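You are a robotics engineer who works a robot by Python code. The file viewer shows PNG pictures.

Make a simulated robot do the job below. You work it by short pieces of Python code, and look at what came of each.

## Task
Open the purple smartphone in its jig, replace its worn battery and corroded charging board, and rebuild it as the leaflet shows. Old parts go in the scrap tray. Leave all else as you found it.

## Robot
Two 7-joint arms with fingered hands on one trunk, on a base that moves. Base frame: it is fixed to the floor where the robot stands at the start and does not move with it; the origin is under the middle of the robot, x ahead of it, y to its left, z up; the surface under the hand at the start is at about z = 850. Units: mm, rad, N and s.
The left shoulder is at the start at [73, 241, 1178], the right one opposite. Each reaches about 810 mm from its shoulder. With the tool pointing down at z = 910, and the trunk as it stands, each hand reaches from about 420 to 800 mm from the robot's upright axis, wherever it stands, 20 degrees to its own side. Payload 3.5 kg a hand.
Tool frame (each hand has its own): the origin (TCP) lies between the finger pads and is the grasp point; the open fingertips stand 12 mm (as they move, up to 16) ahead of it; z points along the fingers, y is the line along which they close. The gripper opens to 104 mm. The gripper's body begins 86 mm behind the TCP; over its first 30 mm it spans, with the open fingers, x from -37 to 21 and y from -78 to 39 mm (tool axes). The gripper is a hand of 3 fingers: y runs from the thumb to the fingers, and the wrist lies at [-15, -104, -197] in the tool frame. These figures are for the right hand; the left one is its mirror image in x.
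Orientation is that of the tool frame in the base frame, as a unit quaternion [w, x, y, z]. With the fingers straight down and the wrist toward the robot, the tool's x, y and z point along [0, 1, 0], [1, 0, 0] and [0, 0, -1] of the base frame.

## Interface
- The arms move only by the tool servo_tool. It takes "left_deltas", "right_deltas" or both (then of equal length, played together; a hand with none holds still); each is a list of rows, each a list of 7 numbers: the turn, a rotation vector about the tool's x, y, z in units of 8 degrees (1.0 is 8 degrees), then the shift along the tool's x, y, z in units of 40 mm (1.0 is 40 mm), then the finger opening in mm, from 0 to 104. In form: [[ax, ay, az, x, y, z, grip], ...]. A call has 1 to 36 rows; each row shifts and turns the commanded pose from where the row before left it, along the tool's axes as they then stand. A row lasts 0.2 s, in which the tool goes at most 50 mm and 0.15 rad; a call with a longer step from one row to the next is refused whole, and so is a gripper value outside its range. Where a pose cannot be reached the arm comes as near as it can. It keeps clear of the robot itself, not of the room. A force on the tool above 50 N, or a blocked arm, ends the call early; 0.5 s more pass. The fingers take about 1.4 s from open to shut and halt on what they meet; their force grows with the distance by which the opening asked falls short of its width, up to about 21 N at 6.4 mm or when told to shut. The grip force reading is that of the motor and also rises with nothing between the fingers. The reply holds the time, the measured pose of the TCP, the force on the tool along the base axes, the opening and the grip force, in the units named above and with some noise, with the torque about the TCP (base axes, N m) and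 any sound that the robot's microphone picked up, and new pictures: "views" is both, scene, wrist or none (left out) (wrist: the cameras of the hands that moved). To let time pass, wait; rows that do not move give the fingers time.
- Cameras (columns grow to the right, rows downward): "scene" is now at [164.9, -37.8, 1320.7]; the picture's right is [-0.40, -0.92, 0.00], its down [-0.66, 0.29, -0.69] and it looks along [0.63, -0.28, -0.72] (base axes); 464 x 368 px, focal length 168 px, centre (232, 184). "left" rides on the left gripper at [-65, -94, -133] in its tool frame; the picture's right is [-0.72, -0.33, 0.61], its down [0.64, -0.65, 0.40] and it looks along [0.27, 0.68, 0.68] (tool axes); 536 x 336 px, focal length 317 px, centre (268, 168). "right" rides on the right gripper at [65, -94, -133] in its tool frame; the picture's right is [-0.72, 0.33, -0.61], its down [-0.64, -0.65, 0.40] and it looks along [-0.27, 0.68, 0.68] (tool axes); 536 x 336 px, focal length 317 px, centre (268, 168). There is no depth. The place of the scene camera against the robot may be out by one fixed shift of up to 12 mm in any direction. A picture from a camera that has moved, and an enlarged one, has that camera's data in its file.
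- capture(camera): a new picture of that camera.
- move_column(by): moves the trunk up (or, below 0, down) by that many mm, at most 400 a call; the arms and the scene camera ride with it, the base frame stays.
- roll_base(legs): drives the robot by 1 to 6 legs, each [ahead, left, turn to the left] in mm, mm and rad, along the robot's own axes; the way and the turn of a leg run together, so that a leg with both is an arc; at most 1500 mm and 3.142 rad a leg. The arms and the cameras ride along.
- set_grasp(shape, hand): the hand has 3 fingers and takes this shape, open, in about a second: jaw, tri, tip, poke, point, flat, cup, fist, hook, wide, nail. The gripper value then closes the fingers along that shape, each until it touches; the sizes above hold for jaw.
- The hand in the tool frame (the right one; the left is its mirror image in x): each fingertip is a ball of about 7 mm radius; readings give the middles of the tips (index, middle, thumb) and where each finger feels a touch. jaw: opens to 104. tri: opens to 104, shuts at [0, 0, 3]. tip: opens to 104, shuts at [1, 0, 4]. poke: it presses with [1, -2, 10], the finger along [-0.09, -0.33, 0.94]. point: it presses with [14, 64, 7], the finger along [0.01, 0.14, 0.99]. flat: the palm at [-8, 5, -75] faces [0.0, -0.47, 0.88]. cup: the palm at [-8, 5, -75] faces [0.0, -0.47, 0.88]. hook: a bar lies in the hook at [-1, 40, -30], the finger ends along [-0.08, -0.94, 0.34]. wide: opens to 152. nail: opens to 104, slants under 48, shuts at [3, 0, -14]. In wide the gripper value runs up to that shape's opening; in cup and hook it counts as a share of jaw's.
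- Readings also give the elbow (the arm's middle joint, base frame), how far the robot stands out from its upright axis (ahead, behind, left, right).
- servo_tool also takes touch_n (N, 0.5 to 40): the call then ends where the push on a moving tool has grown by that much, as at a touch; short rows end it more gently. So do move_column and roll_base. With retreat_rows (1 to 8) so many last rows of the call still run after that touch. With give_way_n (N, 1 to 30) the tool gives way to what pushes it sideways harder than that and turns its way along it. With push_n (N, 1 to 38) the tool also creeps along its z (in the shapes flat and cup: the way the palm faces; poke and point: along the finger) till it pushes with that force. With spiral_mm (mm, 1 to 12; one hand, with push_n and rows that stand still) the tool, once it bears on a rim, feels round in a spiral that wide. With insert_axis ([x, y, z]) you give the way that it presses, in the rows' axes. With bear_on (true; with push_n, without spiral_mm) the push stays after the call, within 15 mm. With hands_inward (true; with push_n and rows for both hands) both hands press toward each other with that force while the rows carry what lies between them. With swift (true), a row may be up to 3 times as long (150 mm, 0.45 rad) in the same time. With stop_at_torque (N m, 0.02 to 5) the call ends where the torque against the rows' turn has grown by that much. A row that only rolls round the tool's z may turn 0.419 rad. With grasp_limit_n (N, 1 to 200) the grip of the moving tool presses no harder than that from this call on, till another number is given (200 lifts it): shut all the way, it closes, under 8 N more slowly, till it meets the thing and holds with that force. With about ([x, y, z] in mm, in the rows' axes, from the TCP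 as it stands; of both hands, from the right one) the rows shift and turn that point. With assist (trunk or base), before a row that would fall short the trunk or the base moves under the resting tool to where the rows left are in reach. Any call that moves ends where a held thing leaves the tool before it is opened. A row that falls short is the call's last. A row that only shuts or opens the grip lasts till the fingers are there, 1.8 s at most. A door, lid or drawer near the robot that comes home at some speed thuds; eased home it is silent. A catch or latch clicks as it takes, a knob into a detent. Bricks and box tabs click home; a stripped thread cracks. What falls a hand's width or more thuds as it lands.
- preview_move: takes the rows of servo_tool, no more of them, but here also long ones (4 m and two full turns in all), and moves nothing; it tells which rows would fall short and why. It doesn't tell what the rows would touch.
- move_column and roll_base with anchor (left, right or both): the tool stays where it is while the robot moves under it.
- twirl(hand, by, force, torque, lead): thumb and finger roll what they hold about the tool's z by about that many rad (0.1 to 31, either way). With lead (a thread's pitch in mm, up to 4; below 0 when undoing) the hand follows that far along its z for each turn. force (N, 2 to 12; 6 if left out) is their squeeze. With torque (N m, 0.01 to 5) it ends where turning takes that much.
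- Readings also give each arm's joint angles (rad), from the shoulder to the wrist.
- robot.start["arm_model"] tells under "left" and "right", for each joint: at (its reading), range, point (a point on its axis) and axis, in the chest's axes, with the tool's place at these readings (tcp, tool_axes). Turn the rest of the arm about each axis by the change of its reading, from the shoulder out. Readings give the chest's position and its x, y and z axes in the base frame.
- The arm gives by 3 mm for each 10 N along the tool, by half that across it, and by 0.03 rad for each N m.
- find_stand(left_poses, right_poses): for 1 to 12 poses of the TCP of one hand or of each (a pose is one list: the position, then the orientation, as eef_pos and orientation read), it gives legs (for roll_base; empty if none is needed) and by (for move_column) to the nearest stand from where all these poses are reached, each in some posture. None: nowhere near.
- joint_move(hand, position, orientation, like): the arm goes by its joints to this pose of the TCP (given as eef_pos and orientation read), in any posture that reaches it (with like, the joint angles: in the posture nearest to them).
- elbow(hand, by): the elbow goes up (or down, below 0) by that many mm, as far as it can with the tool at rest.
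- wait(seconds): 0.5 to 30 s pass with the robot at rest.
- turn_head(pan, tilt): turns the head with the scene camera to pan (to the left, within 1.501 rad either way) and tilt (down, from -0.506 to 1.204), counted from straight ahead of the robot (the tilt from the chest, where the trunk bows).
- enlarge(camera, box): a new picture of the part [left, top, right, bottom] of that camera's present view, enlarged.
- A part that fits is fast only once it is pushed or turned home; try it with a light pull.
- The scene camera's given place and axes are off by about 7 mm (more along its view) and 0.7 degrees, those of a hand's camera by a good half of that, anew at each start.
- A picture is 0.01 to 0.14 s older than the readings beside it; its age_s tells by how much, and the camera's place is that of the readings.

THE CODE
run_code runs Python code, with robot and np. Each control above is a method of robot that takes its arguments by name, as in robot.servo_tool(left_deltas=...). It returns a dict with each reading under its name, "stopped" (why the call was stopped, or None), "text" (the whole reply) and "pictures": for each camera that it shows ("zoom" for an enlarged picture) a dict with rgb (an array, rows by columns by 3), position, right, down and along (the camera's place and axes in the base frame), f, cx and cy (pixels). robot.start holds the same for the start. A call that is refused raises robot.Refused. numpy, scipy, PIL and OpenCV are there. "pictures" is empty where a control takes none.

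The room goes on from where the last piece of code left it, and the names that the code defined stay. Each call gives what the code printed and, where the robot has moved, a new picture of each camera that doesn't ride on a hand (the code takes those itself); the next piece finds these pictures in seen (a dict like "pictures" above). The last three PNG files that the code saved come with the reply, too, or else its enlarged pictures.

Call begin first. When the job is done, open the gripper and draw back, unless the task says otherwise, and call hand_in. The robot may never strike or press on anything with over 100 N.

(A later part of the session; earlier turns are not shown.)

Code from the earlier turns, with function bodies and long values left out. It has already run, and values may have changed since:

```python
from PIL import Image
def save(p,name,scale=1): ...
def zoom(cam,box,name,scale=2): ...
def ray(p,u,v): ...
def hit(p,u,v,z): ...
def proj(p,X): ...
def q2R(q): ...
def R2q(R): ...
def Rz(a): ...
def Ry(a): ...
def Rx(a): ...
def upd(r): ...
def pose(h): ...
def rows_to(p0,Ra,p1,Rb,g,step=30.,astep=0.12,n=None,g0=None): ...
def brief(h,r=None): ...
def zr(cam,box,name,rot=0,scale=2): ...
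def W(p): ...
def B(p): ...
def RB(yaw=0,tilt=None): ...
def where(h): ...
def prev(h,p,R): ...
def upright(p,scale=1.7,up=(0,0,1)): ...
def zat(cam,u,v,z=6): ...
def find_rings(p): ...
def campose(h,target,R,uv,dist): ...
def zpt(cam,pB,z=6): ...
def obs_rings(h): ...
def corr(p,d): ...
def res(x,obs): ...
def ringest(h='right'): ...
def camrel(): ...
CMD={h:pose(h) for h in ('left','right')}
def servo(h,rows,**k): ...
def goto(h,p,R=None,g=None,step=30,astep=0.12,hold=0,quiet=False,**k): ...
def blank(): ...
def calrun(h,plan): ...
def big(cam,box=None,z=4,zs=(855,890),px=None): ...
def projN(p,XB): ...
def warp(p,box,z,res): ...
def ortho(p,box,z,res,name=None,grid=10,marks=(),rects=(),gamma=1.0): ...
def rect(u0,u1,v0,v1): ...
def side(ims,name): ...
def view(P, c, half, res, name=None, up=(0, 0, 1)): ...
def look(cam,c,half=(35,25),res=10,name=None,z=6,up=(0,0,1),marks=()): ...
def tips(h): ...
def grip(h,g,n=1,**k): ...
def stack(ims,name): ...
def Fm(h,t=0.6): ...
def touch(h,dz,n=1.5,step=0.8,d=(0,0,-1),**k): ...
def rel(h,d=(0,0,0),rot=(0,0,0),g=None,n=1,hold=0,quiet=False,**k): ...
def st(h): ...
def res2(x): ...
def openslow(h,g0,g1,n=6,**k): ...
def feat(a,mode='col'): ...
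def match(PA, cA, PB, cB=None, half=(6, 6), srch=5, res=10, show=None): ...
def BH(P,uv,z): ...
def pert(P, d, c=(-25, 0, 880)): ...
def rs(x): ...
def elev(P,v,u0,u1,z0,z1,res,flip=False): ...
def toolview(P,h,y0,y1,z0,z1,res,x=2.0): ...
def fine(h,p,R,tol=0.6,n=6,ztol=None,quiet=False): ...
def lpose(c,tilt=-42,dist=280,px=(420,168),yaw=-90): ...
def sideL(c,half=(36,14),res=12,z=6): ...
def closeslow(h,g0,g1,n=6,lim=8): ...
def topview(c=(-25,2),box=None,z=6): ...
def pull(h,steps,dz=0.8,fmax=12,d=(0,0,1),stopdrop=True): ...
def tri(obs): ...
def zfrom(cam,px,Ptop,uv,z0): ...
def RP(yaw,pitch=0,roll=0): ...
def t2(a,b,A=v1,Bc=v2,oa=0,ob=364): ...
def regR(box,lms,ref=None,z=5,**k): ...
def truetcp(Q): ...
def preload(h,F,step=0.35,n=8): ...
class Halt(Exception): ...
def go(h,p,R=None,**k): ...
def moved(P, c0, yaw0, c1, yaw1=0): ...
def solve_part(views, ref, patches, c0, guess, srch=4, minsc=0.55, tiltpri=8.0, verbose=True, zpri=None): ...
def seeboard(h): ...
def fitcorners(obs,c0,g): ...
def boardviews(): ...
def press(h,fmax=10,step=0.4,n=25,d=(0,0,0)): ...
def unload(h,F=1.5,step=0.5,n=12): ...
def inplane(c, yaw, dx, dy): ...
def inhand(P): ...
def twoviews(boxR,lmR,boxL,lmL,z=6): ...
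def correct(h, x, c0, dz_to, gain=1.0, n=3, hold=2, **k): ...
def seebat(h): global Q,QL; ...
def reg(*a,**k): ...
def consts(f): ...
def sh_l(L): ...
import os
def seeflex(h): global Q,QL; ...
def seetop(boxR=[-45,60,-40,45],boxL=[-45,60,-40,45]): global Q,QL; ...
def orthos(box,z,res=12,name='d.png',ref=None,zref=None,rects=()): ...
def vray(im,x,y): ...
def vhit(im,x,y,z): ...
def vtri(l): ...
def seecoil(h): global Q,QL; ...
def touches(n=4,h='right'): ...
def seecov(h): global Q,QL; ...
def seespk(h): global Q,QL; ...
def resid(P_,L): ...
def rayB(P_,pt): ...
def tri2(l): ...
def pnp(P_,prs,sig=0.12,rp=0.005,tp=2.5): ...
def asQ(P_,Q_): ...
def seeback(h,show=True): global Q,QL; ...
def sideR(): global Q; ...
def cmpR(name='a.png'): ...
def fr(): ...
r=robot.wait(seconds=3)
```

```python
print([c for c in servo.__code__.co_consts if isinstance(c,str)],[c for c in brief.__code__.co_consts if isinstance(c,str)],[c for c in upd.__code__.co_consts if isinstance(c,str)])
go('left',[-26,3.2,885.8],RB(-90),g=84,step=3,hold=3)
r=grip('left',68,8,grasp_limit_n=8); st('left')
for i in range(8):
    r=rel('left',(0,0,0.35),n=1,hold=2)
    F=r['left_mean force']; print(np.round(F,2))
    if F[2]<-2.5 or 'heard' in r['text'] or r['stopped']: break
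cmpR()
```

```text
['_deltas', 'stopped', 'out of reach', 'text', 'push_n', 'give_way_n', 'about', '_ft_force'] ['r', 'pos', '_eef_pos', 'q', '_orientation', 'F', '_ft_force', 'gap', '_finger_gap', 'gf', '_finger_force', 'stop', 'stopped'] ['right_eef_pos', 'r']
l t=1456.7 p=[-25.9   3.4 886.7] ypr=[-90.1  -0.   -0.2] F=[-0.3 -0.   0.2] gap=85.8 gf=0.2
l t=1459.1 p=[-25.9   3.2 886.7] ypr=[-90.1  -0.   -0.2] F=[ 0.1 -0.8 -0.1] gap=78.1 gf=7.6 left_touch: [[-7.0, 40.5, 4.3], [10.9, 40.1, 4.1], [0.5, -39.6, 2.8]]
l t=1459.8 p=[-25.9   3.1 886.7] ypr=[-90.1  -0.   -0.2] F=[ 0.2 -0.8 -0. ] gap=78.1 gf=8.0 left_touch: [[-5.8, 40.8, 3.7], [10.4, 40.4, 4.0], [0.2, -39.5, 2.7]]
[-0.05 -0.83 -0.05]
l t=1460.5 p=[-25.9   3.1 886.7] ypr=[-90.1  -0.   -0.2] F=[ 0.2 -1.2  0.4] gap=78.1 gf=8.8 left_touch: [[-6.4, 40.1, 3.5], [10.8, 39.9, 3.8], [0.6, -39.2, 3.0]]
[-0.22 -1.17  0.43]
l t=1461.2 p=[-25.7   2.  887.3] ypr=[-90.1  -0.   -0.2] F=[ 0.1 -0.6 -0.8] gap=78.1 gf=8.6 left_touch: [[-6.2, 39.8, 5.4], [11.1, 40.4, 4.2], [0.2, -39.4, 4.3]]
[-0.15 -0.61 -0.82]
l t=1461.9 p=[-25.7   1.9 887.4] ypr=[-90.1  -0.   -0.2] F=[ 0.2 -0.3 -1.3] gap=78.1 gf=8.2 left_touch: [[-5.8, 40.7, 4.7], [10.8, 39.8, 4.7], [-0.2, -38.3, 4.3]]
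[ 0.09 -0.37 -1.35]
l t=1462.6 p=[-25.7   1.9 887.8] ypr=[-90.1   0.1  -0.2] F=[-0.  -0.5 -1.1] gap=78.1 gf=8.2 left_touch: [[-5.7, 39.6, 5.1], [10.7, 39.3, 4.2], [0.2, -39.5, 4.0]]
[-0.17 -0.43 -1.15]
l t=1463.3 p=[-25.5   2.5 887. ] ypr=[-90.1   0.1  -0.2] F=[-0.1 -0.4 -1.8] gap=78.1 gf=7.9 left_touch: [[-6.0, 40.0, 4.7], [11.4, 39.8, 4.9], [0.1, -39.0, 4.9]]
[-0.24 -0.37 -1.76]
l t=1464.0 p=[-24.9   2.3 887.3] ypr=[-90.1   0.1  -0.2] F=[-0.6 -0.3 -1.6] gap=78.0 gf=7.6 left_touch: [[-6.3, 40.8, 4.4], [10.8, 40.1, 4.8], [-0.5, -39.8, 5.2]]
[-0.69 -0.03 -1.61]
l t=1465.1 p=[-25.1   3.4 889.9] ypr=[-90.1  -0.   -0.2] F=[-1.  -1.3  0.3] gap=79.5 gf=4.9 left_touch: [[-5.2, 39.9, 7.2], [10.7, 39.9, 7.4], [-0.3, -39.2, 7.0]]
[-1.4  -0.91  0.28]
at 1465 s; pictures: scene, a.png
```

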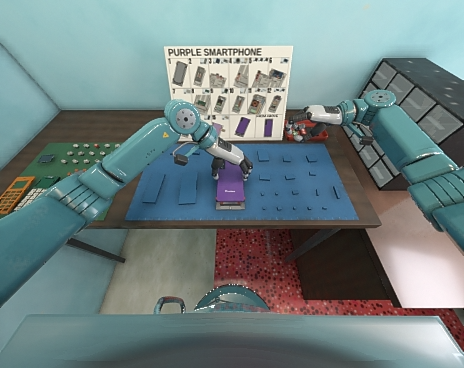

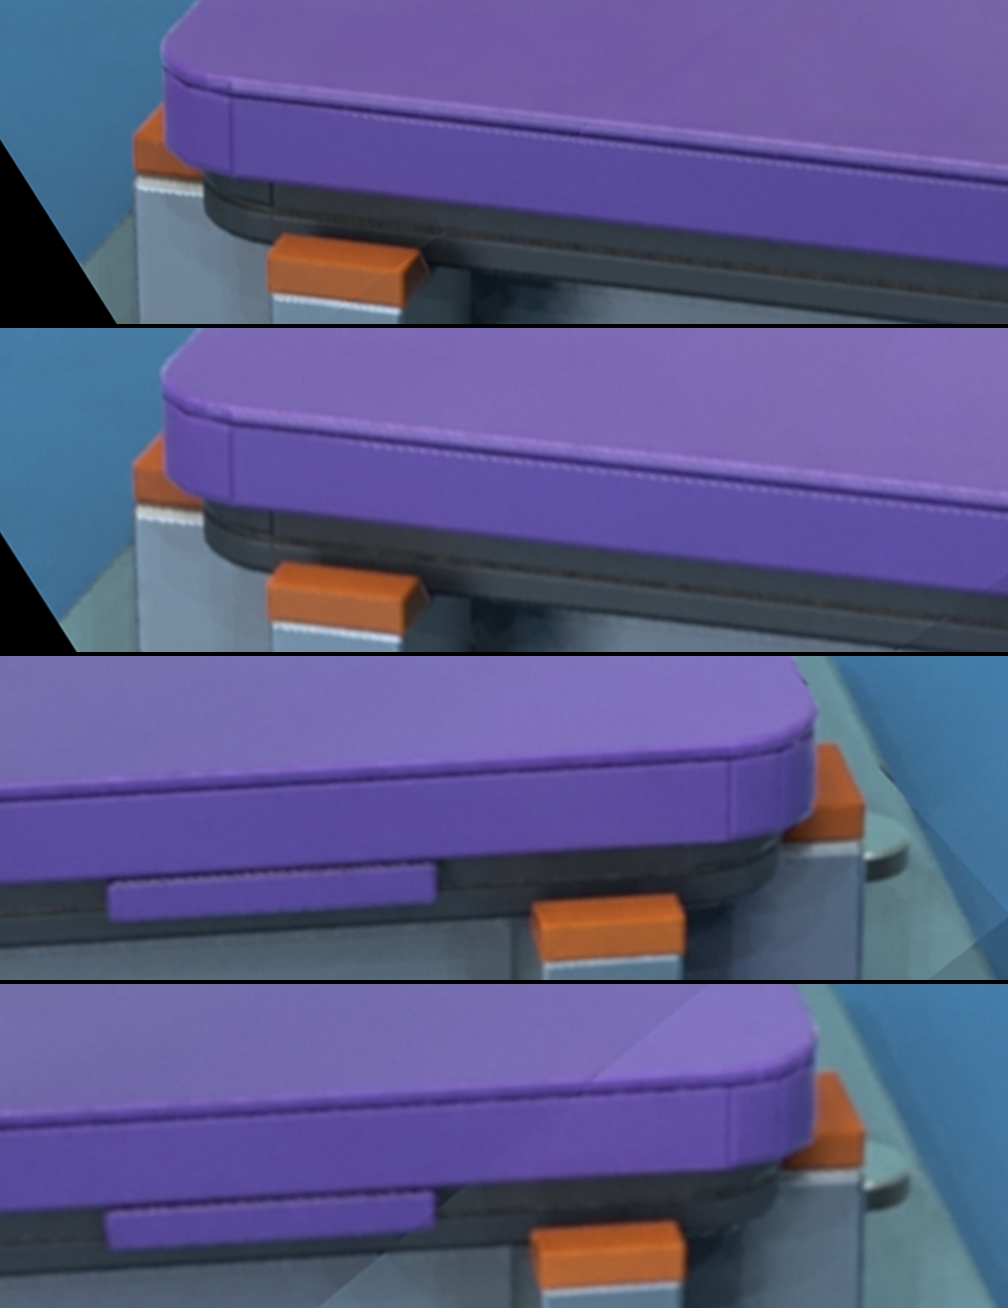

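```python
r=grip('left',96,6); st('left')
r=rel('left',(0,0,30),n=4,hold=2)
r=go('left',[-60,230,1000],RB(-70))
r=go('left',[-90,300,1010],RB(-60),hold=1)
r=go('right',[30,-120,985],RP(70,10))
P=topview()
ortho(P,[-125,75,-55,60],883.4,5,'a.png')
sp=seen['scene']; 
print(np.round(vhit.__code__.co_argcount))
r=robot.capture(camera='scene'); S_=r['pictures']['scene']
def shit(x,y,z):
    d=np.array(S_['along'])+(x-S_['cx'])/S_['f']*np.array(S_['right'])+(y-S_['cy'])/S_['f']*np.array(S_['down'])
    o=np.array(S_['position']); return B(o+d*(z-o[2])/d[2])
print(shit(306,130,853))
```

```text
l t=1467.2 p=[-25.    3.9 889.3] ypr=[-90.1  -0.   -0.2] F=[-0.2 -0.3  0.3] gap=95.6 gf=0.1
l t=1468.5 p=[-25.5   2.8 919. ] ypr=[-90.1  -0.   -0.2] F=[0.  0.3 0.1] gap=95.6 gf=0.1
l t=1470.8 p=[ -60.8  228.1 1000.5] ypr=[-70.2   0.1   0.1] F=[-0.8 -0.3  0. ] gap=95.6 gf=0.0
l t=1472.0 p=[ -89.8  299.1 1011.8] ypr=[-60.2   0.4   0.4] F=[-0.4 -0.1  0. ] gap=95.6 gf=0.1
r t=1474.0 p=[  30.5 -119.2  984. ] ypr=[69.4 10.  -0.1] F=[ 0.2 -0.9  0.3] gap=16.9 gf=0.0
4
[ 272.45 -321.54  853.  ]
at 1476 s; pictures: scene, a.png
```

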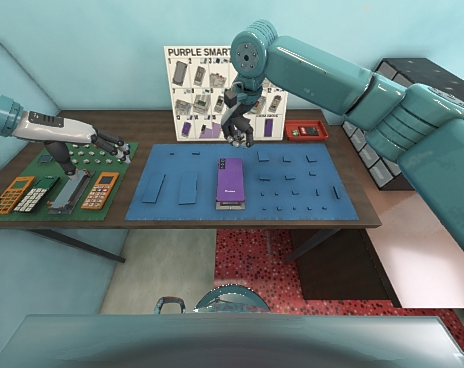

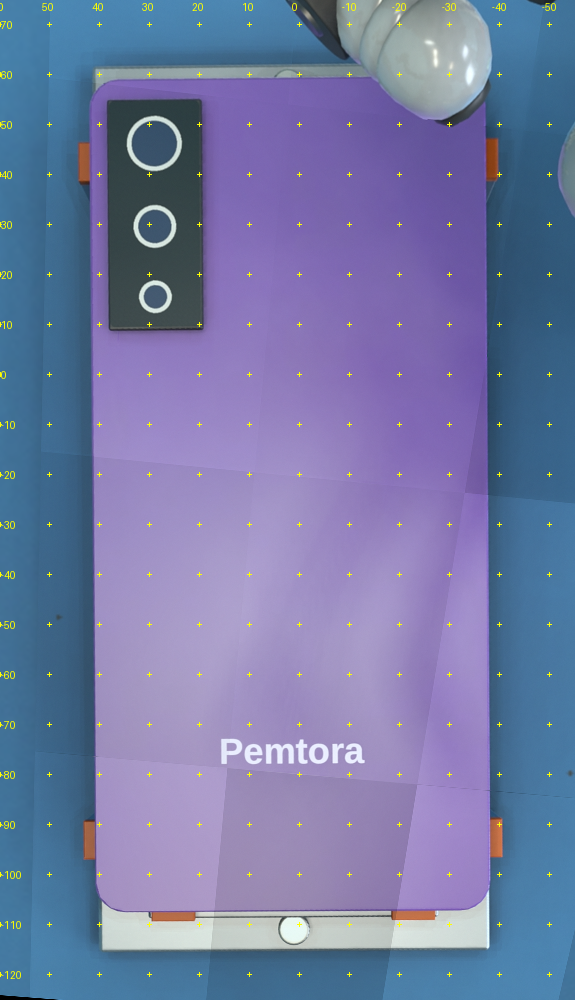

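```python
r=go('right',[60,-230,1010],RP(0,0))
Pt=big('right',[200,350,-400,-240],z=5,zs=(850,880))
a=view(Pt,[272,-321,855],(110,70),4.5)
r=go('right',[-90,-280,1010],RP(20,0),g=90,hold=5)
r=robot.enlarge(camera='scene',box=[276,110,336,150])
b=Image.fromarray(r['pictures']['zoom']['rgb'])
side([a,b],'a.png')
Ps=big('scene',None,z=3)
Image.fromarray(Ps['rgb']).crop((0,90,1392,760)).save('b.png')
Image.fromarray(robot.start['pictures']['scene']['rgb']).resize((928,736),Image.BICUBIC).save('c.png')
```

```text
r t=1478.0 p=[  60.5 -230.5 1010.3] ypr=[0.3 0.3 0. ] F=[-0.3  0.5 -0.1] gap=16.9 gf=0.0
r t=1480.3 p=[ -89.7 -279.4 1010.9] ypr=[19.8  0.2  0.1] F=[-0.2  0.1  0. ] gap=90.5 gf=0.1
Traceback (most recent call last):
  File "code269", line 8, in <module>
    Ps=big('scene',None,z=3)
  File "code20", line 8, in big
    pts=np.array([proj(P,W([u,v,zz])) for u in box[:2] for v in box[2:] for zz in zs])
                                               ~~~^^^^
TypeError: 'NoneType' object is not subscriptable
at 1480 s; pictures: scene, a.png
```

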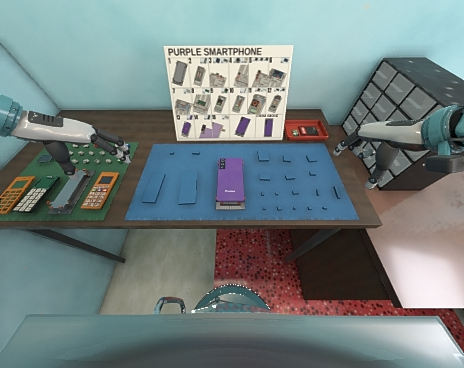

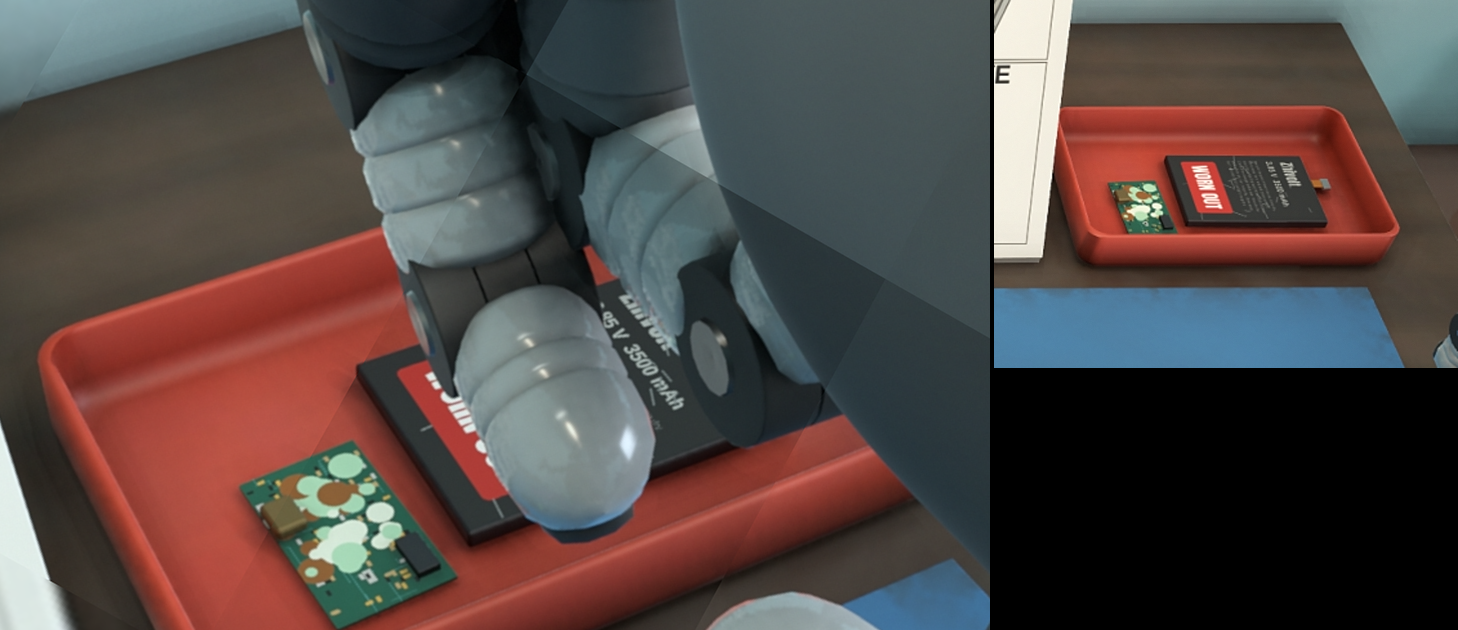

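```python
Ps=big('scene',[-200,400,-480,800],z=3,zs=(850,900))
S0=robot.start['pictures']['scene']
ims=[]
for P_ in (Ps,S0):
    ortho(P_,[-200,380,-480,800],853,1.0,'_t.png',grid=100); ims.append(Image.open('_t.png').copy())
stack(ims,'a.png'); os.remove('_t.png')
r=robot.wait(seconds=2); print('heard' in r['text'], r['left_finger_gap'], r['right_finger_gap'])
view(big('scene',[-150,130,-380,330],z=5,zs=(850,890)),[-10,-20,860],(360,130),1.9).save('b.png')
```

```text
False 95.6 90.5
at 1482 s; pictures: scene, a.png, b.png
```

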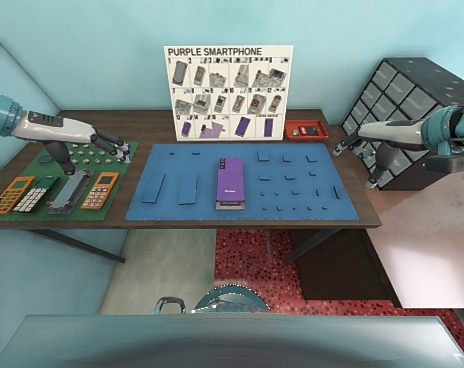

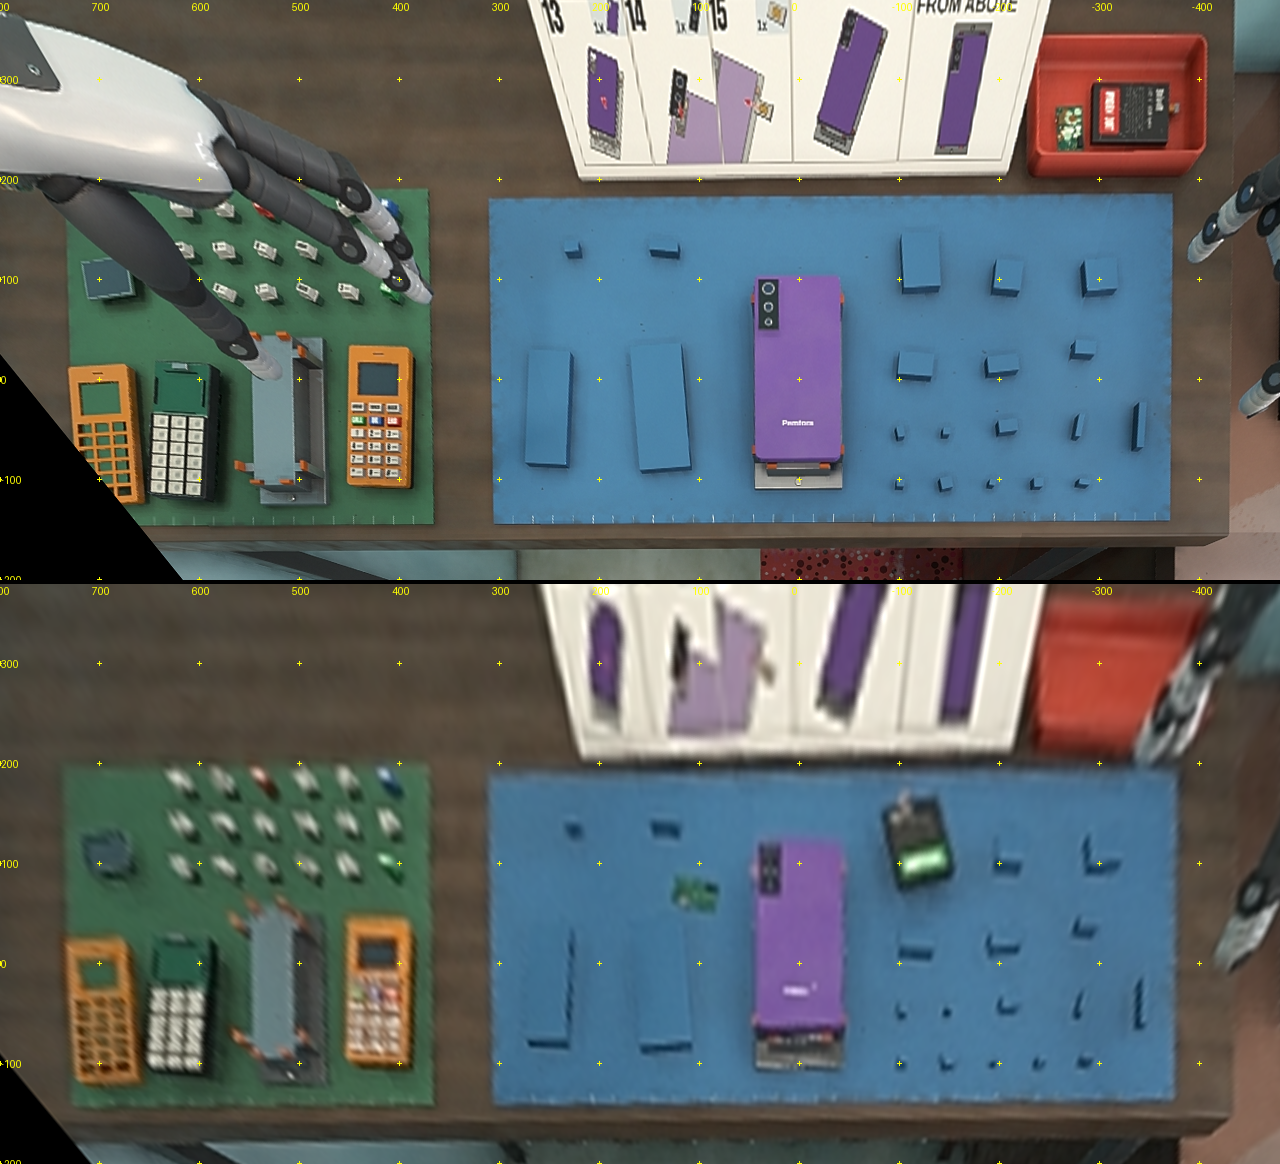

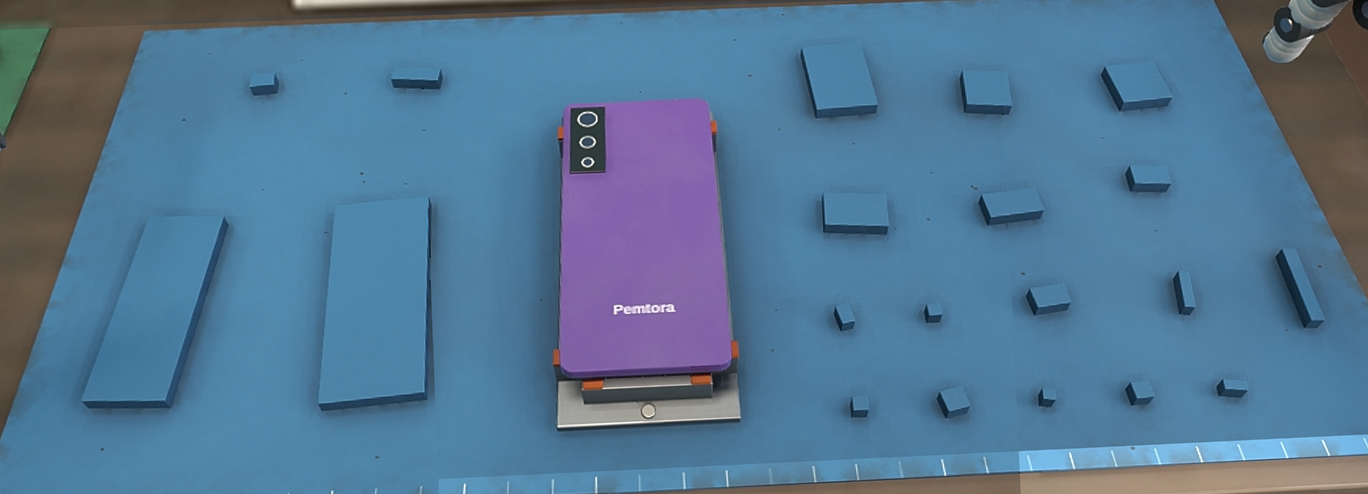

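Request:
hand_in()

```text
Handed in.
```

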